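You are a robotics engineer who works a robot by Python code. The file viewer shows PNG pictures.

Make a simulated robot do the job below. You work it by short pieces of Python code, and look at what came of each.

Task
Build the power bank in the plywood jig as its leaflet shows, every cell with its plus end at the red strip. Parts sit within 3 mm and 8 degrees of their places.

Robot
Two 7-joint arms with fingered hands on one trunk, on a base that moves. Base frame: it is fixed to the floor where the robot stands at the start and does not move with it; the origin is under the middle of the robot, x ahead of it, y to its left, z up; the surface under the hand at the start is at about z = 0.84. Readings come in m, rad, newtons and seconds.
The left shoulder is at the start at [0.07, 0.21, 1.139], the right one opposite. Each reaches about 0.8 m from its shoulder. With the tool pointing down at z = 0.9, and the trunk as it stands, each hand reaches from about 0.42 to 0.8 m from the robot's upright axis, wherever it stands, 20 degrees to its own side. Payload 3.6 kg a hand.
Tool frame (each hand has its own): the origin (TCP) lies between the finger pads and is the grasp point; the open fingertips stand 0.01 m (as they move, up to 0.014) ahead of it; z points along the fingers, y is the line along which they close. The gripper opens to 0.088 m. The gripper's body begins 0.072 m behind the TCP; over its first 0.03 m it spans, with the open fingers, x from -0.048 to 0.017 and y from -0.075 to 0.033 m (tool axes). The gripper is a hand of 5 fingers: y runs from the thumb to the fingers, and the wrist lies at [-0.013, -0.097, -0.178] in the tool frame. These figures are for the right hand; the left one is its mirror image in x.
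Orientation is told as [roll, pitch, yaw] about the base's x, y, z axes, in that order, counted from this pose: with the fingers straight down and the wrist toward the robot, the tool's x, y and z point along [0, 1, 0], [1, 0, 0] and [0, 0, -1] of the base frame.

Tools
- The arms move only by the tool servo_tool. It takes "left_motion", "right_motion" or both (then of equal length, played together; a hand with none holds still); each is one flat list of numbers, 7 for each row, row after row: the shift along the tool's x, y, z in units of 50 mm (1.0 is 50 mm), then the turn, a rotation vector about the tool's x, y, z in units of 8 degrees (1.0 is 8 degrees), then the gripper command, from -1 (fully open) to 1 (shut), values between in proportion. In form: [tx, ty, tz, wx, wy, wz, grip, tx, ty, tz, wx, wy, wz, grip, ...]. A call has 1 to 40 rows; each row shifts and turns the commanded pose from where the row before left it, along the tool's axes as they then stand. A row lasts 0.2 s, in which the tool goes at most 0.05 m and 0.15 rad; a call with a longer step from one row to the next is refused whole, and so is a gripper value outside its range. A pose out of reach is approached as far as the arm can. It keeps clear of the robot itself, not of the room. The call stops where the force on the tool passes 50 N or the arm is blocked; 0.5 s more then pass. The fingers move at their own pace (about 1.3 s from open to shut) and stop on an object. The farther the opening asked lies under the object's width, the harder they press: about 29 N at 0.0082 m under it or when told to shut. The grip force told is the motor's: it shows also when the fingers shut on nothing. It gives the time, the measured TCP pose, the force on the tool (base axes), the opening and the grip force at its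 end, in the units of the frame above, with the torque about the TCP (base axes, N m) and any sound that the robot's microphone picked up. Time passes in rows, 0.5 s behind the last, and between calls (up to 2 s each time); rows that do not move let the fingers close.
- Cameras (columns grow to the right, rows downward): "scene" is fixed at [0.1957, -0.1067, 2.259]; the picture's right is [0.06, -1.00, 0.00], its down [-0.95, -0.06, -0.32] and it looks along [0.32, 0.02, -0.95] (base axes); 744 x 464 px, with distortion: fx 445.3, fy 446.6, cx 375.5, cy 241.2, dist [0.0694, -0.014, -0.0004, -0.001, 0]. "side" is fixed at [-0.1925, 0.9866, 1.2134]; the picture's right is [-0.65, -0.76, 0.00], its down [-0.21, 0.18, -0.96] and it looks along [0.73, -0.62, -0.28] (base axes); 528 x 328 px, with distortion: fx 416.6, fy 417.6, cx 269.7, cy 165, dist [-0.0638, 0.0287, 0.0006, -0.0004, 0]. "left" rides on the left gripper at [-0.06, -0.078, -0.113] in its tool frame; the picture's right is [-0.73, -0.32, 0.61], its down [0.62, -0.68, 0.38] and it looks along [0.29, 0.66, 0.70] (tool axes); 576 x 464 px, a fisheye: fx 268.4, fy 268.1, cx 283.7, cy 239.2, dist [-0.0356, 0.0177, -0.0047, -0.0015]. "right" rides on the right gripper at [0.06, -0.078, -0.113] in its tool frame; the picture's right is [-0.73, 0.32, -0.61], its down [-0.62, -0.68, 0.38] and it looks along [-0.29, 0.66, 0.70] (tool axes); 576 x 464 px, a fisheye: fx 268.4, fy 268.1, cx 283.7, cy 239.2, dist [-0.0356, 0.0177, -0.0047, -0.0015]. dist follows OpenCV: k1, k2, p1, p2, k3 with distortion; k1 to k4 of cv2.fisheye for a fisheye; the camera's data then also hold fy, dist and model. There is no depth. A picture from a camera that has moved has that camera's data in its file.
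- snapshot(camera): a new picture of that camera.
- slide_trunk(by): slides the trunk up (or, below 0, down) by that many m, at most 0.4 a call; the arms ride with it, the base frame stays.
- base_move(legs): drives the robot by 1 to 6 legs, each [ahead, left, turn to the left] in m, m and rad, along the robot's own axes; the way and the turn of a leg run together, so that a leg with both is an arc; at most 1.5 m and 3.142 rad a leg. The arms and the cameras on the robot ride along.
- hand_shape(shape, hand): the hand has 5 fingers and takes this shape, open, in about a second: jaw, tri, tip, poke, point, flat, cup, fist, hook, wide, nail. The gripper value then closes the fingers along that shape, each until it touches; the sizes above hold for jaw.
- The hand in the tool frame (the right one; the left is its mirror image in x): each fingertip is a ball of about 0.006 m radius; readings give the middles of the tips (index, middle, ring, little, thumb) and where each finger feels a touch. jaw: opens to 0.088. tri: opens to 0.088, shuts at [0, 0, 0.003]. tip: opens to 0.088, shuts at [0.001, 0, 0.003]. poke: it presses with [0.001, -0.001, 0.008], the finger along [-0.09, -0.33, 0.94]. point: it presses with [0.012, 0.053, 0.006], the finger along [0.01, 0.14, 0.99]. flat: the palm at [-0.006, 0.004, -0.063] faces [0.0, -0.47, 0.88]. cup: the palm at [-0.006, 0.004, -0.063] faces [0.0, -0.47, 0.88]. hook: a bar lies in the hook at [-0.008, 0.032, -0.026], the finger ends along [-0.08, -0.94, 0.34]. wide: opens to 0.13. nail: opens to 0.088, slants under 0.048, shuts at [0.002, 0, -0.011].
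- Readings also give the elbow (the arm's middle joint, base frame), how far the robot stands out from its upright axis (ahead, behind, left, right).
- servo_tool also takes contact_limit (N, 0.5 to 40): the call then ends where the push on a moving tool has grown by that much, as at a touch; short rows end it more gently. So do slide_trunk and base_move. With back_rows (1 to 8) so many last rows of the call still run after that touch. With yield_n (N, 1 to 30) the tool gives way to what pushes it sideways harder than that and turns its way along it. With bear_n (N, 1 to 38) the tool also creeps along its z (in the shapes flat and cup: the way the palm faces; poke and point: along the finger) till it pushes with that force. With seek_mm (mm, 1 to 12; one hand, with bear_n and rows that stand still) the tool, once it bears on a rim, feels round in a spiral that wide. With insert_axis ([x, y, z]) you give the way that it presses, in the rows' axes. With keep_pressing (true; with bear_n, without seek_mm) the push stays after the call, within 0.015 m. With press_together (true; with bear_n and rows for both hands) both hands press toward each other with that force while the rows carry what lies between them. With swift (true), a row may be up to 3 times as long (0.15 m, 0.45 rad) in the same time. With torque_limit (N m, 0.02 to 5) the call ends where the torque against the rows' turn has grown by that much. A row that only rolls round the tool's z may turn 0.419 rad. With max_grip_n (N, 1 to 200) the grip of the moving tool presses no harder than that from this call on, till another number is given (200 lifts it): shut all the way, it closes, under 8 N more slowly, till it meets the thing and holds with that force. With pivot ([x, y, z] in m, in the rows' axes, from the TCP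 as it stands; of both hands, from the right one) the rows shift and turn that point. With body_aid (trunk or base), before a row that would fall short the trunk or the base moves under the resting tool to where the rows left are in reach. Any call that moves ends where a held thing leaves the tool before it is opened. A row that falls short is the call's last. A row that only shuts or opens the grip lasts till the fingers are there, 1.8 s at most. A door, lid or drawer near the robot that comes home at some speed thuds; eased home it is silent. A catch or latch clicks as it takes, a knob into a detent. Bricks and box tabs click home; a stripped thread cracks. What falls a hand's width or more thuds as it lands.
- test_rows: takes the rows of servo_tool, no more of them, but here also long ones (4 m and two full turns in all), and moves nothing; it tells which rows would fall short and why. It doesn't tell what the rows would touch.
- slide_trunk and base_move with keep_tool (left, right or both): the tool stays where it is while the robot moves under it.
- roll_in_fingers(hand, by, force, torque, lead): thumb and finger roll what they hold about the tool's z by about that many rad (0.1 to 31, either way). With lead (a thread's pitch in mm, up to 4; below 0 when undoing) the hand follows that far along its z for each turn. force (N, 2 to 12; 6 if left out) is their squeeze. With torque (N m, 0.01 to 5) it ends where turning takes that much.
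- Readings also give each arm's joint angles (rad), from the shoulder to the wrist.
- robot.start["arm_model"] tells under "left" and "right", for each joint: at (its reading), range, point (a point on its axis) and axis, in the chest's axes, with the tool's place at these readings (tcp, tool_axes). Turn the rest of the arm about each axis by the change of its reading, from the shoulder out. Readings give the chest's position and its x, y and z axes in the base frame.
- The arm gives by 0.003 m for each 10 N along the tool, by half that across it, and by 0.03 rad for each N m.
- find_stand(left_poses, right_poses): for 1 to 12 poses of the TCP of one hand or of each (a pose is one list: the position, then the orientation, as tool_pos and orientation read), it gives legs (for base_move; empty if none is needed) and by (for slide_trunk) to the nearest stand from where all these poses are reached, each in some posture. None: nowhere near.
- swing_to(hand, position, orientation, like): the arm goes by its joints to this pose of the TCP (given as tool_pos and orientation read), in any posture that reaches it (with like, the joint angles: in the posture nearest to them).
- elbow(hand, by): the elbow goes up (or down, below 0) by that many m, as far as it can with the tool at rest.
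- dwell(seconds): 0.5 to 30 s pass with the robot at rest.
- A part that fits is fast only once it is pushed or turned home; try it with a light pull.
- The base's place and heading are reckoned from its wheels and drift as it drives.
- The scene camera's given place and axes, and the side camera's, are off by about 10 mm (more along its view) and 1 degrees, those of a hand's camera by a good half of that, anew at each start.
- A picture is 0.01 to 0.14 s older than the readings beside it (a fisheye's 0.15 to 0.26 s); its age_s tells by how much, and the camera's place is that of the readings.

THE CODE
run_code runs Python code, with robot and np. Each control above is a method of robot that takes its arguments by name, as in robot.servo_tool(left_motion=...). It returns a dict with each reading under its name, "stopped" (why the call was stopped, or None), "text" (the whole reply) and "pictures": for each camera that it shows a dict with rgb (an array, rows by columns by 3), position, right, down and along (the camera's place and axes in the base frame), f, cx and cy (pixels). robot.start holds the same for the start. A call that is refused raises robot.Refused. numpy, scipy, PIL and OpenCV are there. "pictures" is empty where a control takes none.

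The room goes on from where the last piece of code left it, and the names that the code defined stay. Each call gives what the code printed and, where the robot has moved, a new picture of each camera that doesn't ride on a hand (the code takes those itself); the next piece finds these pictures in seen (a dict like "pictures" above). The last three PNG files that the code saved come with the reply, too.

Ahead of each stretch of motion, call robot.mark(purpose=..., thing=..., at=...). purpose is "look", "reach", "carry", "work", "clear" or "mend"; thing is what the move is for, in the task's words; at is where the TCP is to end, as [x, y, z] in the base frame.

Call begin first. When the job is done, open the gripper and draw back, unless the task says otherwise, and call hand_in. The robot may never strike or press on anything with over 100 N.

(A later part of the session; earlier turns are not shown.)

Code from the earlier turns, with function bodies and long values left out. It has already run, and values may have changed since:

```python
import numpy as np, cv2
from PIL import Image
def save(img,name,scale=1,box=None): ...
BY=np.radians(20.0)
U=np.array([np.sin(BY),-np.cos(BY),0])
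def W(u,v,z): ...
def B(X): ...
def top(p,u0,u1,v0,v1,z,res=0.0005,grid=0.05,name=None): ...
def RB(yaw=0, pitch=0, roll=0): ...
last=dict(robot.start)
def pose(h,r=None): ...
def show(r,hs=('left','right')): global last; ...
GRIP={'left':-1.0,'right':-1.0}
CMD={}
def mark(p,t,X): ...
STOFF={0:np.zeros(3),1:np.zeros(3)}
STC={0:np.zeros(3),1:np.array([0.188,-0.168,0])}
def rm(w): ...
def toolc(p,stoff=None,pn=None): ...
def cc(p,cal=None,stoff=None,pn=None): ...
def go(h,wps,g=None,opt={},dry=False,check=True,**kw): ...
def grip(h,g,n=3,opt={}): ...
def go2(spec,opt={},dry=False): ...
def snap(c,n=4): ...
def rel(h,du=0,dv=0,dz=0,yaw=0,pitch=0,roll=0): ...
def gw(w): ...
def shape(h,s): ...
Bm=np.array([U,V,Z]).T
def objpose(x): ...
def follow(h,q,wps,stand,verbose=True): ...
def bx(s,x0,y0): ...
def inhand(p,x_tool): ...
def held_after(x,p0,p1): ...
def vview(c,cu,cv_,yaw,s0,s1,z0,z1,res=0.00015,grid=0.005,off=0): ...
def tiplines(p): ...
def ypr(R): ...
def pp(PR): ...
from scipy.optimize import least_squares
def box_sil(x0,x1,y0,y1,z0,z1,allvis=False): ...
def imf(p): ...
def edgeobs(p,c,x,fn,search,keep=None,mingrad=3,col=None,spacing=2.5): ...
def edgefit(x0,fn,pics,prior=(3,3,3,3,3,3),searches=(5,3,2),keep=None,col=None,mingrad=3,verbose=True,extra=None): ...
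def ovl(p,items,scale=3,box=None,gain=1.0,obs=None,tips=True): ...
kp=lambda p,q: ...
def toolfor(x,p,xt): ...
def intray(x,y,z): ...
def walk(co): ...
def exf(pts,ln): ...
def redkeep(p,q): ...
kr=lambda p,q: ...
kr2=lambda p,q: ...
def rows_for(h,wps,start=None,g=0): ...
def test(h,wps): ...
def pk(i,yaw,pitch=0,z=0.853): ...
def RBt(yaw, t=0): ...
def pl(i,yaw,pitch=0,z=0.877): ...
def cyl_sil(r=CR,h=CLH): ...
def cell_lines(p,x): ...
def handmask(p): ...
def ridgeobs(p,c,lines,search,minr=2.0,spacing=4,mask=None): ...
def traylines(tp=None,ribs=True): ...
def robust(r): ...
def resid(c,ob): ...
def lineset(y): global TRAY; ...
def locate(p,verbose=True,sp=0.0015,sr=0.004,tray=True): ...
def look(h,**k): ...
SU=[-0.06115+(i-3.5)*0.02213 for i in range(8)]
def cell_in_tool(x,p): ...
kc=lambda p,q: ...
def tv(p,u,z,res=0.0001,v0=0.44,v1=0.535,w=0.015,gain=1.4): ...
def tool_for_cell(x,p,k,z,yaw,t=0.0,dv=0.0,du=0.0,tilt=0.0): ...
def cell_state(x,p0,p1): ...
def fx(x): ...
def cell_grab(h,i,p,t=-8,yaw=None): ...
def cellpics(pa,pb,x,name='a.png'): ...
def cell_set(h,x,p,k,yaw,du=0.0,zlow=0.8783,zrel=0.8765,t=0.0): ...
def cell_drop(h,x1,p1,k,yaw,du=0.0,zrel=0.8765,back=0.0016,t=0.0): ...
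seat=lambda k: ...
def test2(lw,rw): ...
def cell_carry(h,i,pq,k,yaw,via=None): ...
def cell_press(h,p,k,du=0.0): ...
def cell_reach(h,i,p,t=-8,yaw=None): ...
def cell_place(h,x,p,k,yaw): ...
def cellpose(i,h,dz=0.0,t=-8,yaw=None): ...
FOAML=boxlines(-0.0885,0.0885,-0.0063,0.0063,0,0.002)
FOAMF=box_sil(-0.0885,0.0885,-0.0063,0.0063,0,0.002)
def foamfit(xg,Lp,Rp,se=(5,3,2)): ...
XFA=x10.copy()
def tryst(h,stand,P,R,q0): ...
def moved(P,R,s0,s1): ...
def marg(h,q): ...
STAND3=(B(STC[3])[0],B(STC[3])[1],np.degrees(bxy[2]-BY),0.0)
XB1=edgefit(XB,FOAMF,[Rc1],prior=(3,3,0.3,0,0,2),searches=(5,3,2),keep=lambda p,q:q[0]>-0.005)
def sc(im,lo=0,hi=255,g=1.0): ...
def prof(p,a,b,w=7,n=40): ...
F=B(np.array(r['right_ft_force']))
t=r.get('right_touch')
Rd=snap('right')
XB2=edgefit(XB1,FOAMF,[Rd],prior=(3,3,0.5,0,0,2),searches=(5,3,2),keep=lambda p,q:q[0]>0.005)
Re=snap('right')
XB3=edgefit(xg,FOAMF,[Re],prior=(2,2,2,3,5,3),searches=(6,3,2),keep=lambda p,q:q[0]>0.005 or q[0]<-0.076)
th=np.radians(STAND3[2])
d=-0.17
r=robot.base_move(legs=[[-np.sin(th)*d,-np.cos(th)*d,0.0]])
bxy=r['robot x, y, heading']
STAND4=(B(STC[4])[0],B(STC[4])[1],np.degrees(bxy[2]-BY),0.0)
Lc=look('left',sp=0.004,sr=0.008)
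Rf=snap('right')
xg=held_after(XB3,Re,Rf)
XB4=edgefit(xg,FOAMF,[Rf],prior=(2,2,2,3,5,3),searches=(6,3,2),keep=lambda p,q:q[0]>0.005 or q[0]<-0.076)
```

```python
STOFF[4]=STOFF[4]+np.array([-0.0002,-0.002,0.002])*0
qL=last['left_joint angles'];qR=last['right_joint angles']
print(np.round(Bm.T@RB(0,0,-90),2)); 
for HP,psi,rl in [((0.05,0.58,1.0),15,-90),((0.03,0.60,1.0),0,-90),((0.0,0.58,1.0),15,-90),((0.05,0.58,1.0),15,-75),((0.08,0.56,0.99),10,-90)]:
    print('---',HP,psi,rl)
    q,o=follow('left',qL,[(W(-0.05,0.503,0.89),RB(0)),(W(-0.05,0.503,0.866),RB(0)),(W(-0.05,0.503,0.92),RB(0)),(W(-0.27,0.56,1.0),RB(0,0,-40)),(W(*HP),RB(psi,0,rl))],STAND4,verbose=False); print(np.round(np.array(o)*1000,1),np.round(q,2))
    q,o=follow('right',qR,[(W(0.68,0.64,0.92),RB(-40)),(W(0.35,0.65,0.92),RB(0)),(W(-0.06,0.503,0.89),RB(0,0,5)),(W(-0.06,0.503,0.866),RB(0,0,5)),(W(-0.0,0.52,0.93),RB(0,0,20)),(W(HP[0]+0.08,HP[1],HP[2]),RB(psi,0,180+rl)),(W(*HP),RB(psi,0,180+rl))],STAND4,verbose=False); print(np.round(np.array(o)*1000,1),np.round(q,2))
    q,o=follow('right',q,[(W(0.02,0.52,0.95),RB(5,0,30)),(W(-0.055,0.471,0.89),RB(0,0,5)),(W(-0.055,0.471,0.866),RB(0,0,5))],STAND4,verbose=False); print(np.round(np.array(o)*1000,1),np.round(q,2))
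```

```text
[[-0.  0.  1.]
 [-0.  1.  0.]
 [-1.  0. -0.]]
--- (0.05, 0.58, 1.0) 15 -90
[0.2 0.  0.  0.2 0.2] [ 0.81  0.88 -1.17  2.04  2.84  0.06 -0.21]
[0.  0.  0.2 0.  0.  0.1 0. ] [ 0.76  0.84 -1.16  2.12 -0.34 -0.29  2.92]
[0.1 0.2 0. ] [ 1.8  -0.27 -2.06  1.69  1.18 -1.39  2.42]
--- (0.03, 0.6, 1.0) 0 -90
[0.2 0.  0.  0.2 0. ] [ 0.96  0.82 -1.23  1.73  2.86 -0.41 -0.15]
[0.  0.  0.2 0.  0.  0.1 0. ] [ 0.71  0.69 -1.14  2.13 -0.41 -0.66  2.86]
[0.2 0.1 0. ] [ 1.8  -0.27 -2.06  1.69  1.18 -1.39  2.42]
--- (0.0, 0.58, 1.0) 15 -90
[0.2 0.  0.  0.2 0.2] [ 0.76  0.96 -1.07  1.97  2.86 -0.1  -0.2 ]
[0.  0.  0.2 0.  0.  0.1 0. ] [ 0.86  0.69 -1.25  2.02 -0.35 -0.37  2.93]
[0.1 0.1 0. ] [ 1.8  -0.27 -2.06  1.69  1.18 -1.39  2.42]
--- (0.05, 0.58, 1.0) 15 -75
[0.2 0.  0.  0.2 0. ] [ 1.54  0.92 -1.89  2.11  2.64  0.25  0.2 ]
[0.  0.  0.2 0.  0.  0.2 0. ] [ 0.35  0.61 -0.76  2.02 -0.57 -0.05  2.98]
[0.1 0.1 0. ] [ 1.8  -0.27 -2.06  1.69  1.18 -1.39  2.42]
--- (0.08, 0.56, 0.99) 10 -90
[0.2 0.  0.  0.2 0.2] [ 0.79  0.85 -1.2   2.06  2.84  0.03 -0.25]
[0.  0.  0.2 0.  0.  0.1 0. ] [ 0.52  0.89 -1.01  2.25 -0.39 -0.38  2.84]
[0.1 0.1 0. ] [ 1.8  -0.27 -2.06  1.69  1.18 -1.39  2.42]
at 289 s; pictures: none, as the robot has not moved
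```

```python
def HS(h,psi,tw):
    R=RB(psi,0,-90 if h=='left' else 90); ax=rm([0,0,np.radians(psi)])@U
    return rm(-ax*np.radians(tw))@R
print(np.round(Bm.T@HS('left',0,30),2))
res=[]
qL1,_=follow('left',qL,[(W(-0.05,0.503,0.89),RB(0)),(W(-0.05,0.503,0.866),RB(0)),(W(-0.05,0.503,0.92),RB(0)),(W(-0.27,0.56,0.98),RB(0,0,-20))],STAND4,verbose=False)
qR1,_=follow('right',qR,[(W(0.68,0.64,0.92),RB(-40)),(W(0.35,0.65,0.92),RB(0)),(W(-0.06,0.503,0.89),RB(0,0,5)),(W(-0.06,0.503,0.866),RB(0,0,5)),(W(-0.03,0.51,0.91),RB(0,0,10))],STAND4,verbose=False)
for HP in [(0.04,0.56,0.99),(0.02,0.62,0.99),(0.0,0.67,0.99)]:
  for psi in (10,20):
    for tw in (0,25,45):
        a,o1=follow('left',qL1,[(W(*HP),HS('left',psi,tw))],STAND4,verbose=False)
        b_,o2=follow('right',qR1,[(W(HP[0]+0.06,HP[1]+0.015,HP[2]),HS('right',psi,tw)),(W(*HP),HS('right',psi,tw))],STAND4,verbose=False)
        print(HP,psi,tw,round(max(o1+o2)*1000,1),np.round(a,2),np.round(b_,2),round(marg('left',a),2),round(marg('right',b_),2))
```

```text
[[-0.    0.    1.  ]
 [-0.5   0.87 -0.  ]
 [-0.87 -0.5  -0.  ]]
(0.04, 0.56, 0.99) 10 0 0.2 [ 0.76  0.93 -1.13  2.02  2.86 -0.09 -0.24] [ 0.68  0.78 -1.16  2.19 -0.42 -0.48  2.89] 0.0 0.11
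(0.04, 0.56, 0.99) 10 25 0.2 [ 1.4   0.99 -1.78  2.07  2.69 -0.    0.55] [ 0.95  0.84 -1.34  2.25  0.1  -0.62  2.99] 0.17 0.01
(0.04, 0.56, 0.99) 10 45 0.1 [ 1.75  0.91 -2.09  2.05  2.56 -0.12  1.13] [ 1.11  0.85 -1.39  2.23  0.56 -0.64  3.  ] 0.3 0.0
(0.04, 0.56, 0.99) 20 0 0.2 [ 0.7   0.94 -1.13  2.14  2.6   0.18 -0.02] [ 0.77  0.82 -1.2   2.1  -0.4  -0.22  2.96] 0.26 0.04
(0.04, 0.56, 0.99) 20 25 0.2 [ 1.7   0.92 -2.16  2.19  2.47  0.37  0.91] [ 1.15  0.88 -1.51  2.15  0.22 -0.34  2.96] 0.32 0.04
(0.04, 0.56, 0.99) 20 45 0.2 [ 2.    0.8  -2.41  2.17  2.42  0.23  1.45] [ 1.35  0.87 -1.63  2.13  0.87 -0.37  2.75] 0.15 0.25
(0.02, 0.62, 0.99) 10 0 0.2 [ 0.89  0.81 -1.18  1.76  2.86 -0.22 -0.19] [ 0.8   0.71 -1.18  1.96 -0.39 -0.35  2.94] 0.0 0.06
(0.02, 0.62, 0.99) 10 25 0.2 [ 1.38  0.87 -1.71  1.81  2.82 -0.15  0.45] [ 1.11  0.78 -1.42  2.01  0.18 -0.46  3.  ] 0.05 0.0
(0.02, 0.62, 0.99) 10 45 0.1 [ 1.65  0.81 -1.97  1.78  2.71 -0.28  0.98] [ 1.33  0.78 -1.58  1.99  0.7  -0.45  2.97] 0.15 0.03
(0.02, 0.62, 0.99) 20 0 0.2 [ 0.8   0.83 -1.12  1.9   2.79  0.04 -0.16] [ 0.87  0.73 -1.2   1.85 -0.37 -0.08  2.99] 0.08 0.01
(0.02, 0.62, 0.99) 20 25 0.1 [ 1.49  0.88 -1.87  1.95  2.62  0.15  0.73] [ 1.23  0.79 -1.53  1.9   0.55 -0.2   2.68] 0.24 0.32
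(0.02, 0.62, 0.99) 20 45 0.2 [ 1.79  0.8  -2.15  1.92  2.58  0.01  1.24] [ 1.57  0.75 -1.86  1.87  1.32 -0.17  2.42] 0.28 0.58
(0.0, 0.67, 0.99) 10 0 0.2 [ 0.97  0.7  -1.19  1.51  2.86 -0.35 -0.17] [ 0.89  0.63 -1.18  1.74 -0.37 -0.23  2.97] 0.0 0.03
(0.0, 0.67, 0.99) 10 25 0.1 [ 1.38  0.76 -1.66  1.56  2.86 -0.3   0.42] [ 1.21  0.69 -1.48  1.79  0.29 -0.33  2.95] 0.0 0.05
(0.0, 0.67, 0.99) 10 45 0.2 [ 1.6   0.71 -1.9   1.51  2.8  -0.43  0.89] [ 1.39  0.69 -1.62  1.75  0.97 -0.34  2.72] 0.06 0.28
(0.0, 0.67, 0.99) 20 0 0.2 [ 0.9   0.73 -1.15  1.66  2.86 -0.08 -0.2 ] [ 0.96  0.63 -1.22  1.62 -0.12  0.04  2.77] 0.01 0.23
(0.0, 0.67, 0.99) 20 25 0.1 [ 1.41  0.8  -1.73  1.71  2.75 -0.01  0.59] [ 1.38  0.68 -1.69  1.66  0.95 -0.04  2.39] 0.11 0.62
(0.0, 0.67, 0.99) 20 45 0.2 [ 1.68  0.73 -2.01  1.67  2.7  -0.15  1.1 ] [ 1.46  0.66 -1.69  1.62  1.89 -0.28  1.78] 0.16 0.88
at 289 s; pictures: none, as the robot has not moved
```

```python
mark('mend','first foam strip',W(-0.0515,0.504,0.866))
r=shape('left','nail')
CMD['left']=pose('left'); CMD['right']=pose('right')
Pc,Rc=toolc(Lc); off=CMD['left'][0]-Pc; print(B(off)*1000)
lw=[(W(-0.09,0.507,0.91)+off,RB(-8)),(W(-0.0515,0.5043,0.882)+off,RB(0.8))]
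rw=[(W(0.68,0.64,0.922),RB(-45)),(W(0.33,0.645,0.922),RB(0))]
r=go2({'left':dict(wps=lw,g=gw(0.017)),'right':dict(wps=rw,blend=0.1)})
Ld=look('left'); Rg=look('right')
print(last['left_fingertips'])
save(ovl(Ld,[(objpose(XFA),FOAML,(255,255,0))],4,(170,140,480,400),gain=1.3),'a.png')
save(Rg['rgb'],'b.png',2)
```

```text
left uvz [-255.8  521.1  933.4] rpy [ -0.6   0.2 -65.2] F [-0.1  0.6 -0.5] w 0.0789 gf 0.0 q [1.723, 1.033, -1.911, 1.328, 2.342, -1.213, -1.377]
{'time_s': 289.7, 'stops so far': '1, the hardest at 60 N'} {'right_touch': [[-0.0005, 0.0055, -0.0056], None, None, None, [-0.0012, -0.0091, -0.0049]]}
  tips [[0.0005, 0.0424, 0.0037], [0.0075, -0.0029, -0.0398], [0.0211, -0.0067, -0.0461], [0.0305, -0.0067, -0.0523], [0.0007, -0.0474, 0.002]]
[ 0.021908   2.168638  -1.2515068]
left uvz [-53.4 505.7 880.2] rpy [0.  0.2 0.7] F [ 0.4  0.9 -0.5] w 0.0171 gf 0.0 q [1.693, 0.887, -2.037, 2.269, 0.712, -1.012, 1.379]
right uvz [328.7 645.6 921.8] rpy [ 0.1 -0.1 -0.1] F [0.2 0.6 0.1] w 0.0088 gf 4.9 q [1.281, 1.265, -1.422, 2.297, 0.778, -1.412, 1.428]
{'time_s': 294.9, "left joints allow a turn about the tool's z of": [0.698, -2.094], "right joints allow a turn about the tool's z of": [0.0, -2.793], 'stops so far': '1, the hardest at 60 N'} {'right_touch': [[-0.0009, 0.0049, -0.006], None, None, None, [-0.0021, -0.0091, -0.0052]]}
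   left err mm [-1.9 -0.8 -0.5] deg [-0.23 -0.   -0.06]
   right err mm [-1.3  0.6 -0.2] deg [ 0.06  0.11 -0.06]
left 215 pts 72 ridge 165 med 0.2 corr [-0.5 -1.6  1.1] [-0.01  0.06  0.28] sd [0.1 0.1 0.1] tool [-52.8 502.9 881. ] [ 0.84  0.22 -0.04]
right 216 pts 28 ridge 0 med None corr [ 2.5  2.  -0.1] [0.15 0.02 0.29] sd [0.2 0.1 0.4] tool [326.2 645.1 922.5] [ 0.01 -0.11  0.23]
[[-0.0019, 0.015, -0.0104], [0.0072, -0.0029, -0.0404], [0.0212, -0.0066, -0.0473], [0.0305, -0.0067, -0.0523], [-0.0016, -0.0146, -0.0108]]
at 295 s; pictures: scene, side, a.png, b.png
```

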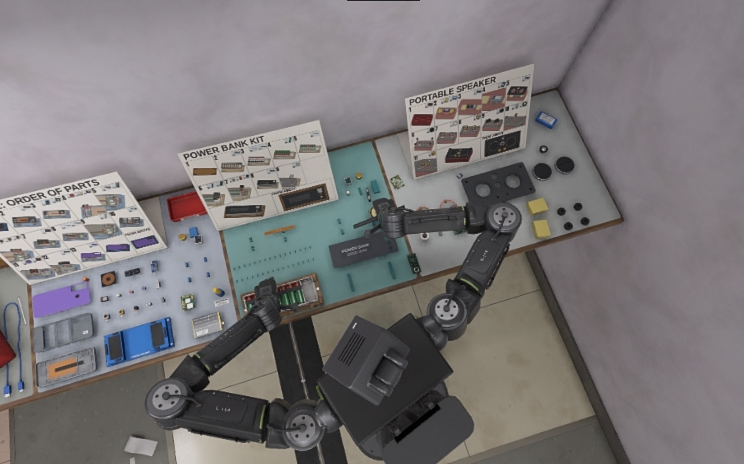

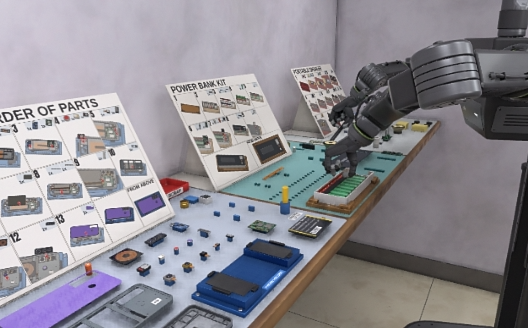

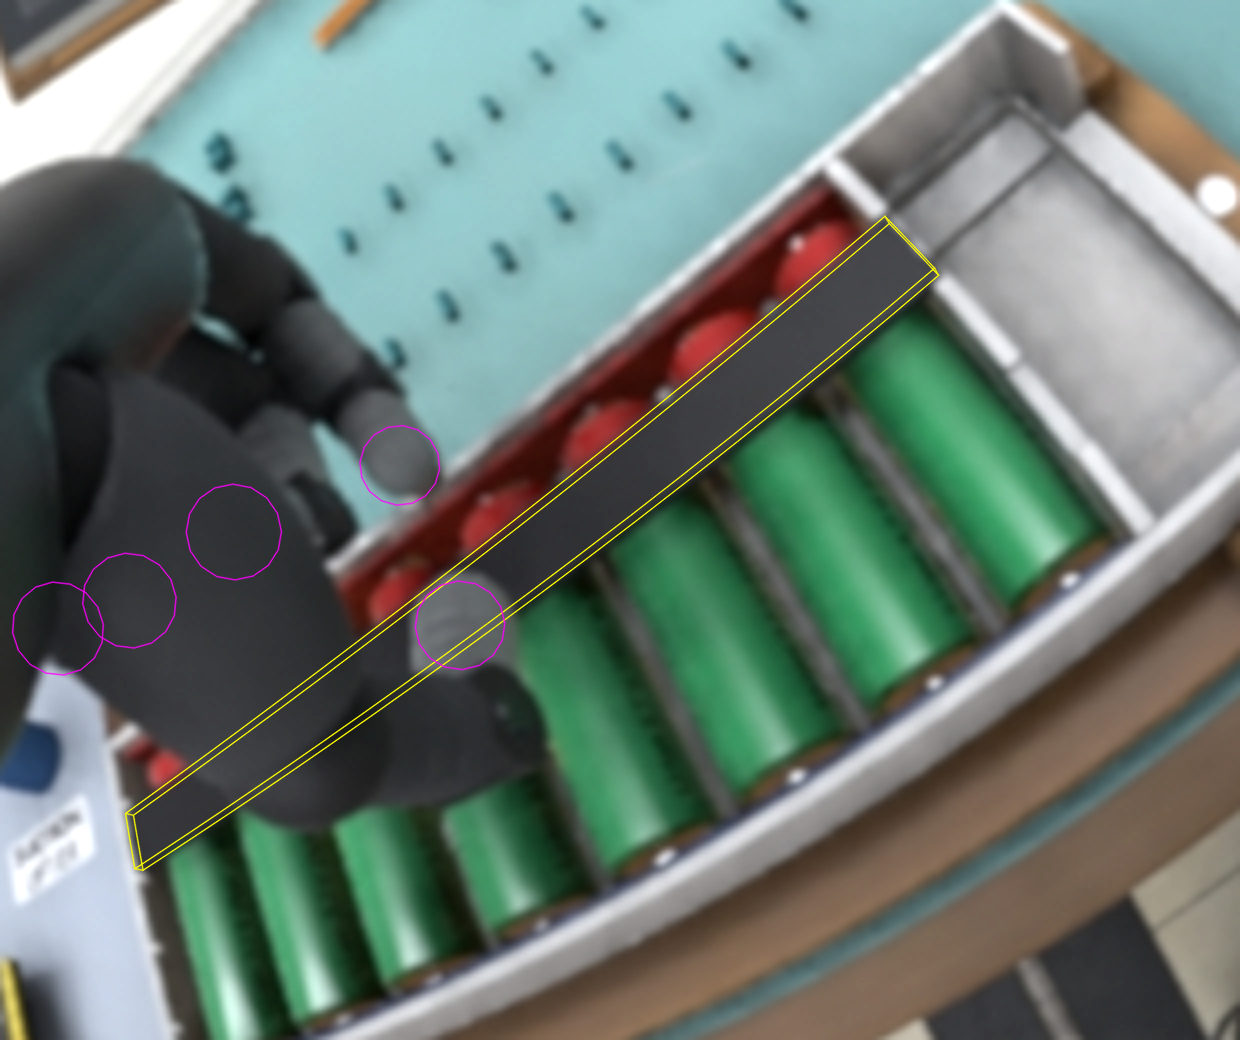

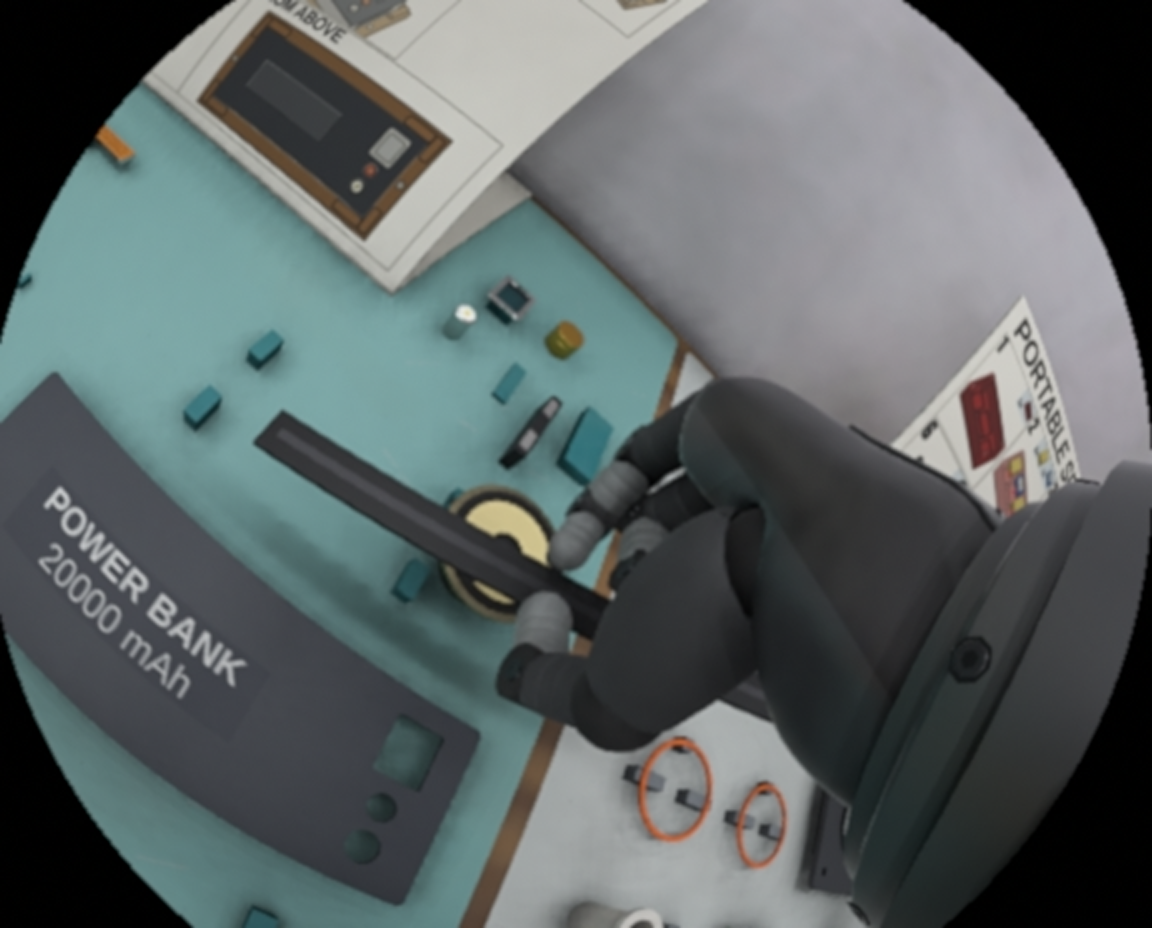

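```python
b=bx(2,0,0)
xg=held_after(XB4,Rf,Rg); print(fx(xg))
pts=[(Rg,b(283,411),np.array([0.0885,-0.0063,0.002])),(Rg,b(254,441),np.array([0.0885,0.0063,0.001]))]
P,R=toolc(Rg)
x_=xg.copy(); x_[4]=30
def ex2(x):
    O,Ro=objpose(x); return list(exf(pts,[])(x))+list((R.T@(O+Ro@np.array([0,0,0.001])-P)-np.array([0.002,-0.002,-0.006]))/np.array([0.003,0.0015,0.0015]))
s=least_squares(lambda x:np.r_[ex2(x),(x[3]-xg[3])/5],x_,x_scale=[1e-3]*3+[1]*3); print(fx(s.x))
XB5=edgefit(s.x,FOAMF,[Rg],prior=(2,2,2,3,5,3),searches=(3,2),keep=lambda p,q:q[0]>0.01 or -0.05<q[0]<-0.04,extra=ex2)
save(ovl(Rg,[(objpose(XB5),FOAML,(255,255,0))],4,(110,170,440,400),gain=1.6),'a.png')
save(seen['side']['rgb'],'b.png',10,(300,80,400,180))
O,Ro=objpose(XB5)
for s_ in(-1,1): print('end',np.round(B(O+Ro@np.array([s_*0.0885,0,0]))*1000,1))
```

```text
[326.6 640.9 929.9  -6.2   5.2 179.2]
[324.4 641.6 927.4  -0.4  17.5 179.7]
fit [326.6  640.83 929.47  -3.79  14.99 181.1 ] sd [0.9  0.54 0.95 1.95 1.33 0.77] n [111] med 0.26
end [412.1 642.5 952.4]
end [241.1 639.2 906.6]
at 295 s; pictures: a.png, b.png
```

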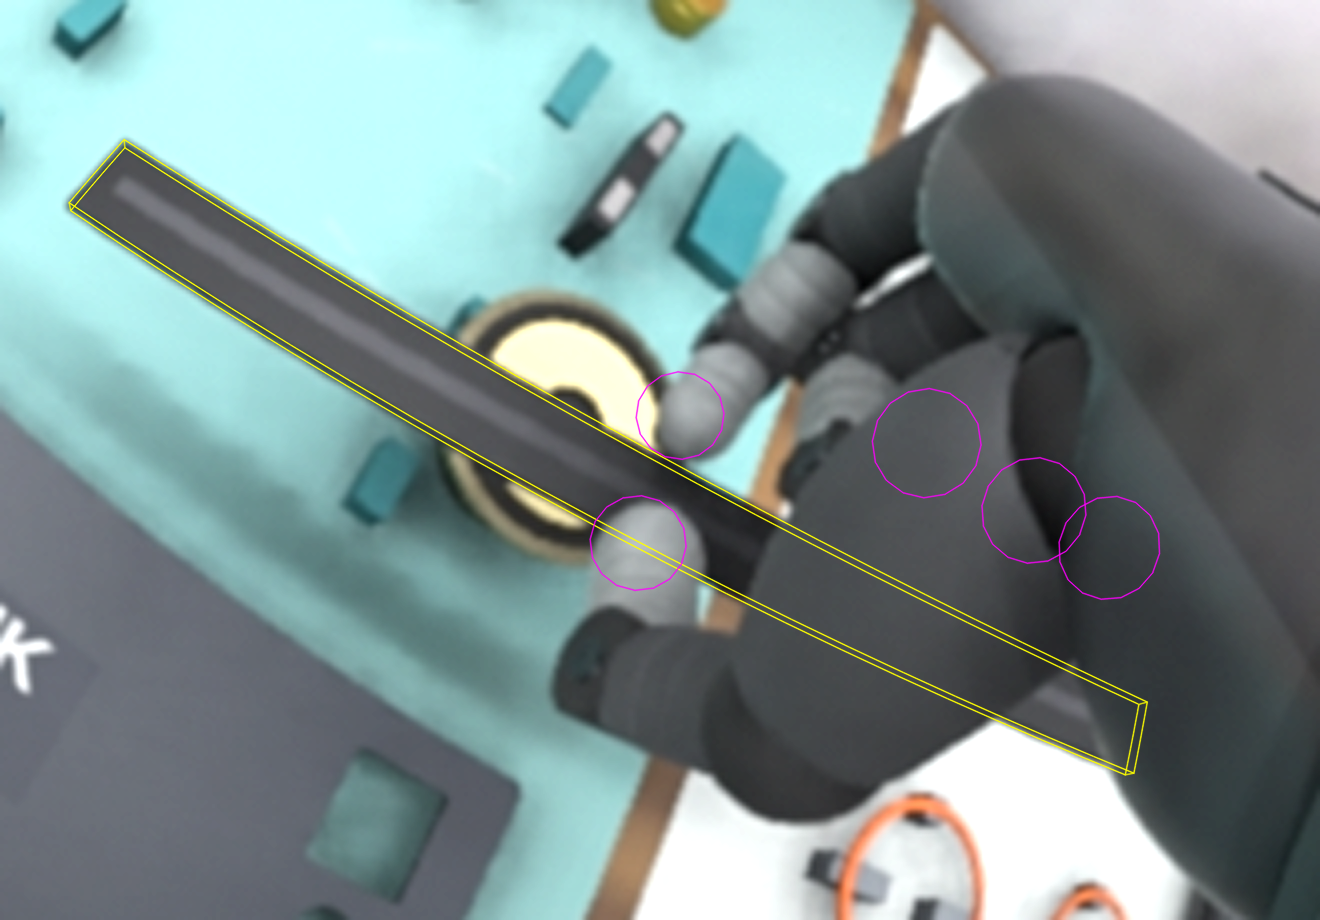

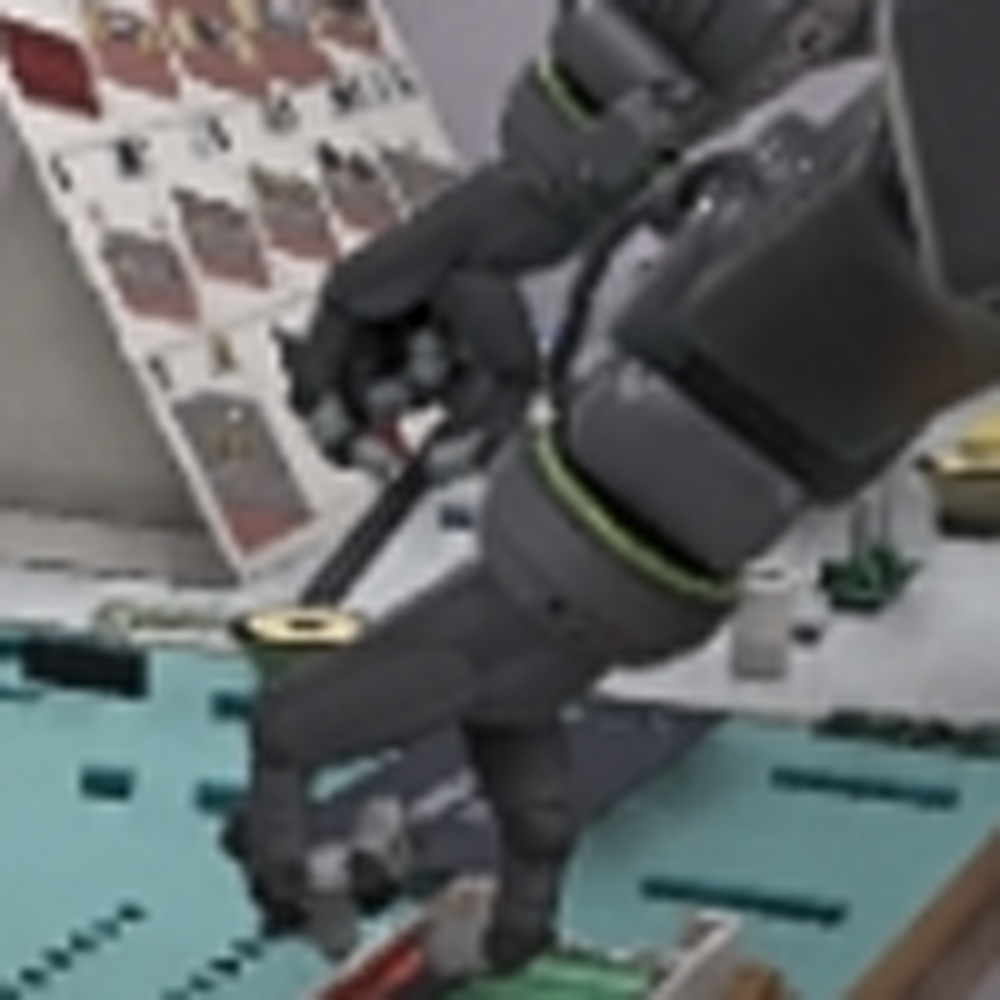

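```python
CMD['left']=pose('left')
r=go('left',[rel('left',0.001,0.0,-0.0135)],opt=dict(contact_limit=3),step=0.006)
r=grip('left',GRIP['left'],3,dict(bear_n=3))
F=B(np.array(r['left_ft_force'])); t=r.get('left_touch'); z=pose('left')[0][2]
if F[2]>1.5 and z<0.8672:
    r=grip('left',1,3,dict(bear_n=3,max_grip_n=5))
CMD['left']=pose('left')
Le=look('left')
save(ovl(Le,[(objpose(XFA),FOAML,(255,255,0))],4,(170,140,480,400),gain=1.3),'a.png')
```

```text
left uvz [-52.8 505.8 867.5] rpy [0.  0.2 0.7] F [ 0.3 -0.2  0.7] w 0.0171 gf 0.0 q [1.653, 0.881, -2.042, 2.255, 0.665, -1.004, 1.395]
{'time_s': 296.1, "left joints allow a turn about the tool's z of": [0.698, -2.094], 'stops so far': '1, the hardest at 60 N'} {'left_touch': [[-0.0015, 0.0227, -0.0059], None, None, None, None], 'right_touch': [[-0.0012, 0.005, -0.0055], None, None, None, [-0.002, -0.0095, -0.0042]]}
  err mm [-0.4  0.1  0.8] deg [0. 0. 0.]
left uvz [-51.4 503.7 865. ] rpy [0.  0.1 0.7] F [-0.3 -0.3  3.9] w 0.017 gf 0.0 q [1.649, 0.881, -2.042, 2.253, 0.658, -1.005, 1.398]
{'time_s': 297.4, "left joints allow a turn about the tool's z of": [0.698, -2.094], 'stops so far': '1, the hardest at 60 N'} {'left_mean force': [-0.29, -0.06, 1.83], 'left_touch': [[-0.0022, 0.0208, -0.007], None, None, None, None], 'right_mean force': [-0.22, 0.09, 0.13], 'right_touch': [[-0.0007, 0.0055, -0.005], None, None, None, [-0.0017, -0.0091, -0.0049]]}
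  tips [[-0.0021, 0.0142, -0.01], [0.0072, -0.0029, -0.0404], [0.0212, -0.0066, -0.0473], [0.0305, -0.0067, -0.0523], [-0.0016, -0.0146, -0.0108]]
left uvz [-52.  505.3 865.1] rpy [0.  0.1 0.7] F [-1.4  3.3  3.2] w 0.0102 gf 4.8 q [1.648, 0.88, -2.042, 2.253, 0.658, -1.005, 1.398]
{'time_s': 298.6, "left joints allow a turn about the tool's z of": [0.698, -2.094], 'stops so far': '1, the hardest at 60 N'} {'left_mean force': [1.64, 0.81, 3.06], 'left_touch': [[-0.0005, 0.0076, -0.0074], None, None, None, [0.0011, -0.007, -0.0057]], 'right_mean force': [-0.23, 0.06, 0.17], 'right_touch': [[-0.001, 0.0041, -0.0053], None, None, None, [-0.0025, -0.009, -0.0045]]}
  tips [[-0.0027, 0.0108, -0.01], [0.007, -0.0037, -0.045], [0.0206, -0.0073, -0.0509], [0.0302, -0.0063, -0.056], [-0.0022, -0.0121, -0.0111]]
left 217 pts 63 ridge 175 med 0.17 corr [-2.2 -0.8 -0.1] [0.02 0.07 0.23] sd [0.1 0.1 0.1] tool [-52.6 503.1 865.7] [ 0.84  0.09 -0.07]
at 299 s; pictures: scene, side, a.png
```

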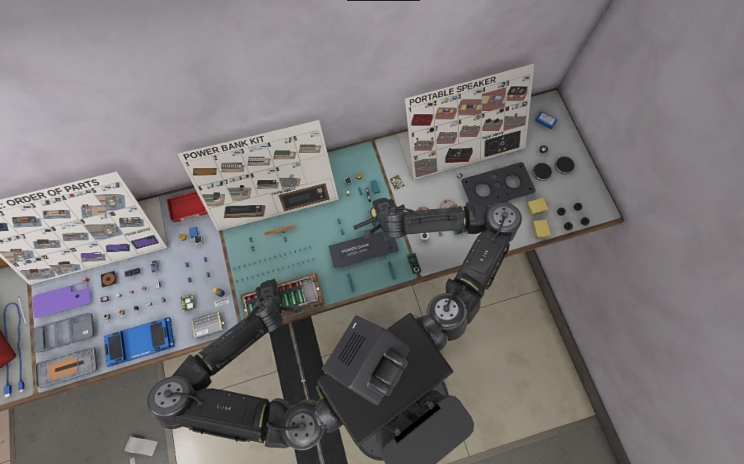

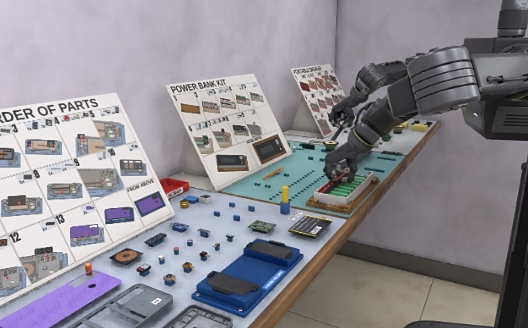

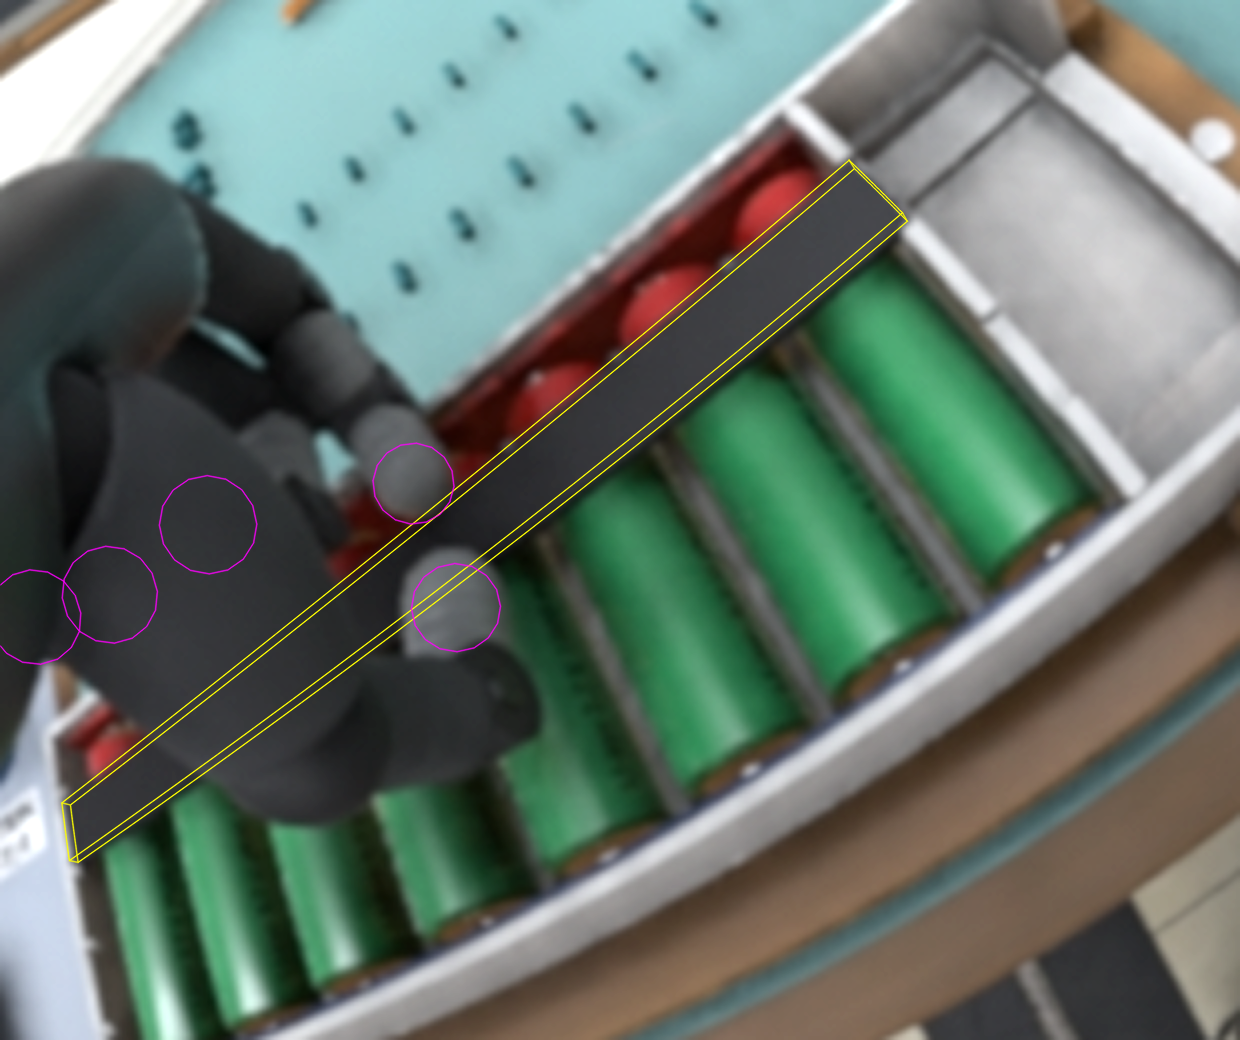

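```python
r=go('left',[rel('left',0,0.0005,0.032)],step=0.008,opt=dict(contact_limit=9))
print(r['left_fingertips'])
Lf=look('left')
xg=held_after(XFA,Le,Lf); print(fx(xg))
save(ovl(Lf,[(objpose(xg),FOAML,(255,255,0))],4,(170,140,480,400),gain=1.3),'a.png')
```

```text
STOPPED stopped in row 4 (left hand): the held thing left the tool; the commanded pose is now the measured one
left uvz [-53.1 504.6 873.4] rpy [0.  0.2 0.7] F [-0.2 -0.2  0.2] w 0.0032 gf 4.7 q [1.667, 0.888, -2.028, 2.264, 0.693, -1.014, 1.379]
{'time_s': 300.0, "left joints allow a turn about the tool's z of": [0.698, -2.094], 'stops so far': '1, the hardest at 60 N', 'stopped in row 4 (left hand)': 'the held thing left the tool; the commanded pose is now the measured one'} {'right_touch': [[-0.0014, 0.005, -0.0062], None, None, None, [-0.0025, -0.0093, -0.0049]]}
  err mm [ -1.1  -1.2 -23.7] deg [-0.11 -0.   -0.  ]
[[-0.0026, 0.0045, -0.0116], [0.0079, -0.0011, -0.0483], [0.0206, -0.0043, -0.0542], [0.0307, -0.0047, -0.0582], [-0.0026, -0.0079, -0.0133]]
left 218 pts 68 ridge 168 med 0.19 corr [-0.4 -1.1  1.2] [0.04 0.02 0.25] sd [0.1 0.1 0.1] tool [-52.9 502.2 875.9] [ 0.82  0.23 -0.02]
[-61.2 502.  882.5  -2.6   0.3   0.9]
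at 300 s; pictures: scene, side, a.png
```

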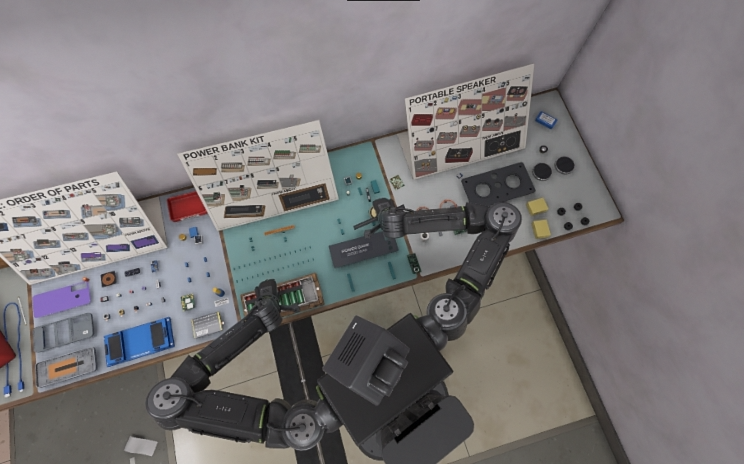

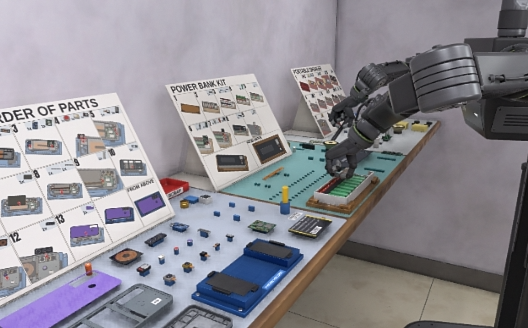

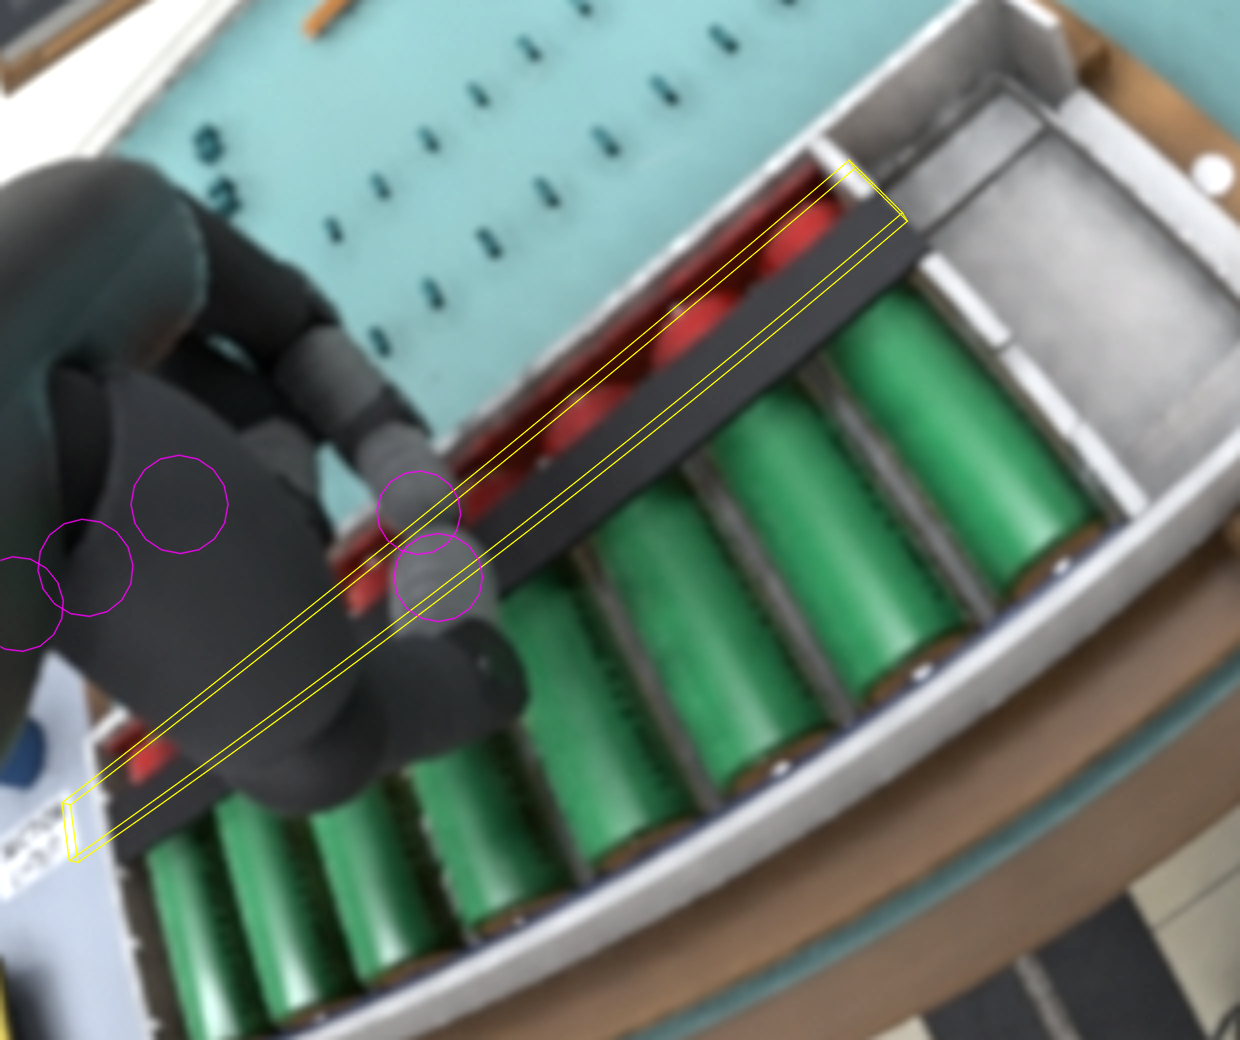

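```python
Lf2=look('left')
def ff1(xg,p,se=(4,3,2),pr=(2,2,1.0,2,2,2)):
    x=edgefit(xg,FOAMF,[p],prior=pr,searches=se,keep=lambda p,q:(q[0]>0.02) or q[0]<-0.068)
    O,R=objpose(x); print([np.round(B(O+R@np.array([s*0.0885,0,0]))*1000,1) for s in(-1,1)]); return x
xa=ff1(XFA,Ld); xb=ff1(XFA,Le); xc=ff1(XFA,Lf2)
ims=[]
for p in (Ld,Le,Lf2):
    top(cc(p),-0.17,0.05,0.48,0.535,0.8737,0.00018,0.01,'t.png'); ims.append(np.array(Image.open('t.png').convert('RGB')))
save(sc(np.vstack(ims),0,200,0.8),'a.png',1)
```

```text
left 219 pts 68 ridge 168 med 0.19 corr [-0.4 -1.1  1.2] [0.04 0.02 0.25] sd [0.1 0.1 0.1] tool [-52.9 502.2 875.9] [ 0.82  0.23 -0.02]
fit [-61.03 503.04 872.07  -2.19   0.26   0.78] sd [0.29 0.49 0.72 1.26 0.62 0.43] n [107] med 0.2
[array([-149.5,  501.8,  872.5]), array([ 27.5, 504.2, 871.7])]
fit [-60.76 502.78 872.    -2.4    0.26   0.89] sd [0.32 0.53 0.69 1.14 0.58 0.45] n [113] med 0.21
[array([-149.2,  501.4,  872.4]), array([ 27.7, 504.2, 871.6])]
fit [-59.69 502.9  872.4   -2.21   0.67   1.4 ] sd [0.33 0.51 0.7  1.22 0.63 0.46] n [107] med 0.2
[array([-148.2,  500.7,  873.4]), array([ 28.8, 505.1, 871.4])]
at 300 s; pictures: t.png, a.png
```

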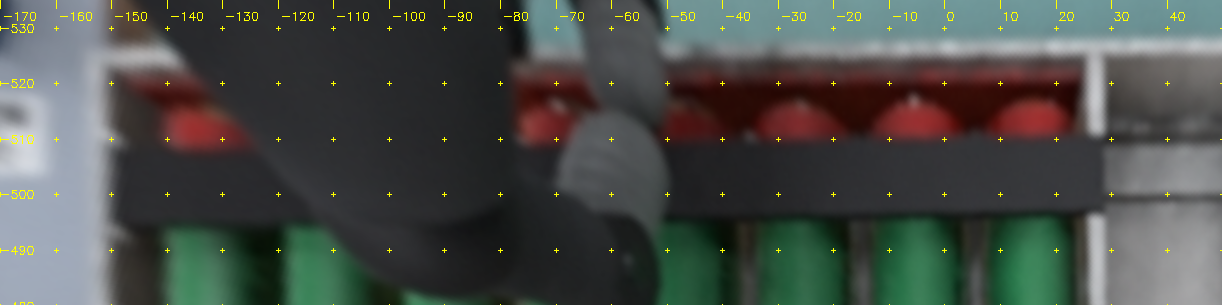

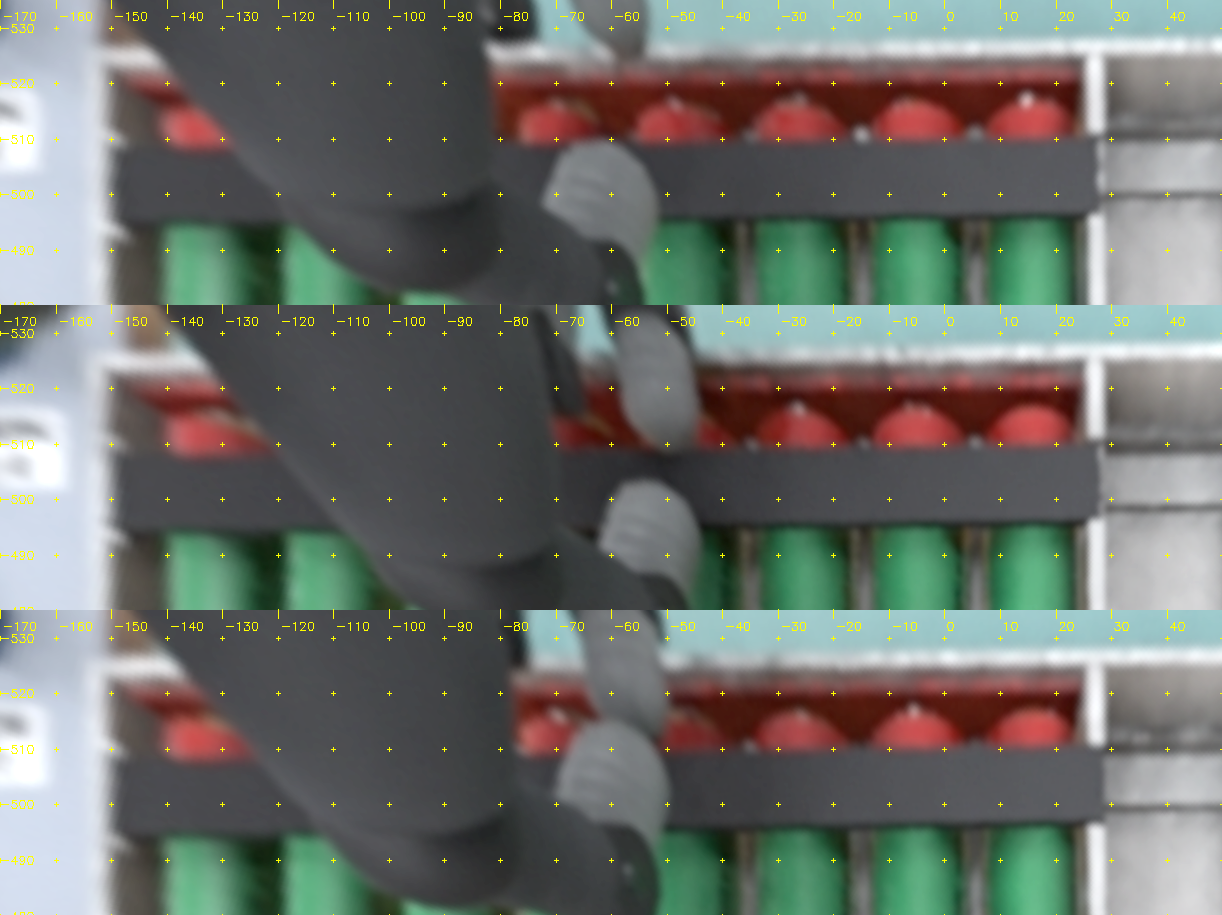

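```python
print(np.round(np.array(SU)*1000,1))
ug=(SU[4]+SU[5])/2
Pc,Rc=toolc(Lf2); Pm,Rm=pose('left'); CMD['left']=(Pm,Rm); off=Pm-Pc
tg=W(ug-0.002,0.5045,0.8765)+off; Rg_=RB(1.2,-5,0)@Rc.T@Rm
r=go('left',[(tg,Rg_)],g=gw(0.016),nmin=3)
Lg=look('left')
P,R=toolc(Lg)
for t in (0,4): print(np.round(B(P+R@np.array(last['left_fingertips'][t]))*1000,1))
save(ovl(Lg,[(objpose(xc),FOAML,(255,255,0))],4,(170,140,480,400),gain=1.3),'a.png')
```

```text
[-138.6 -116.5  -94.3  -72.2  -50.1  -28.    -5.8   16.3]
left uvz [-39.3 507.5 874.7] rpy [ 0.1 -5.2  1.3] F [ 0.2  0.2 -0.5] w 0.0164 gf 0.0 q [1.607, 0.876, -2.009, 2.311, 0.52, -1.066, 1.487]
{'time_s': 301.3, "left joints allow a turn about the tool's z of": [0.698, -1.745], 'stops so far': '1, the hardest at 60 N'} {'right_touch': [[-0.0017, 0.0043, -0.0059], None, None, None, [-0.0015, -0.0091, -0.0053]]}
  err mm [2.  0.6 0.7] deg [0.15 0.09 0.14]
left 220 pts 91 ridge 163 med 0.17 corr [-1.2  0.9 -0.9] [-0.08  0.23  0.35] sd [0.1 0.1 0.1] tool [-40.8 505.2 875.3] [ 1.32 -4.79  0.11]
[-39.9 518.5 885.8]
[-38.6 489.4 886.1]
at 301 s; pictures: scene, side, a.png
```

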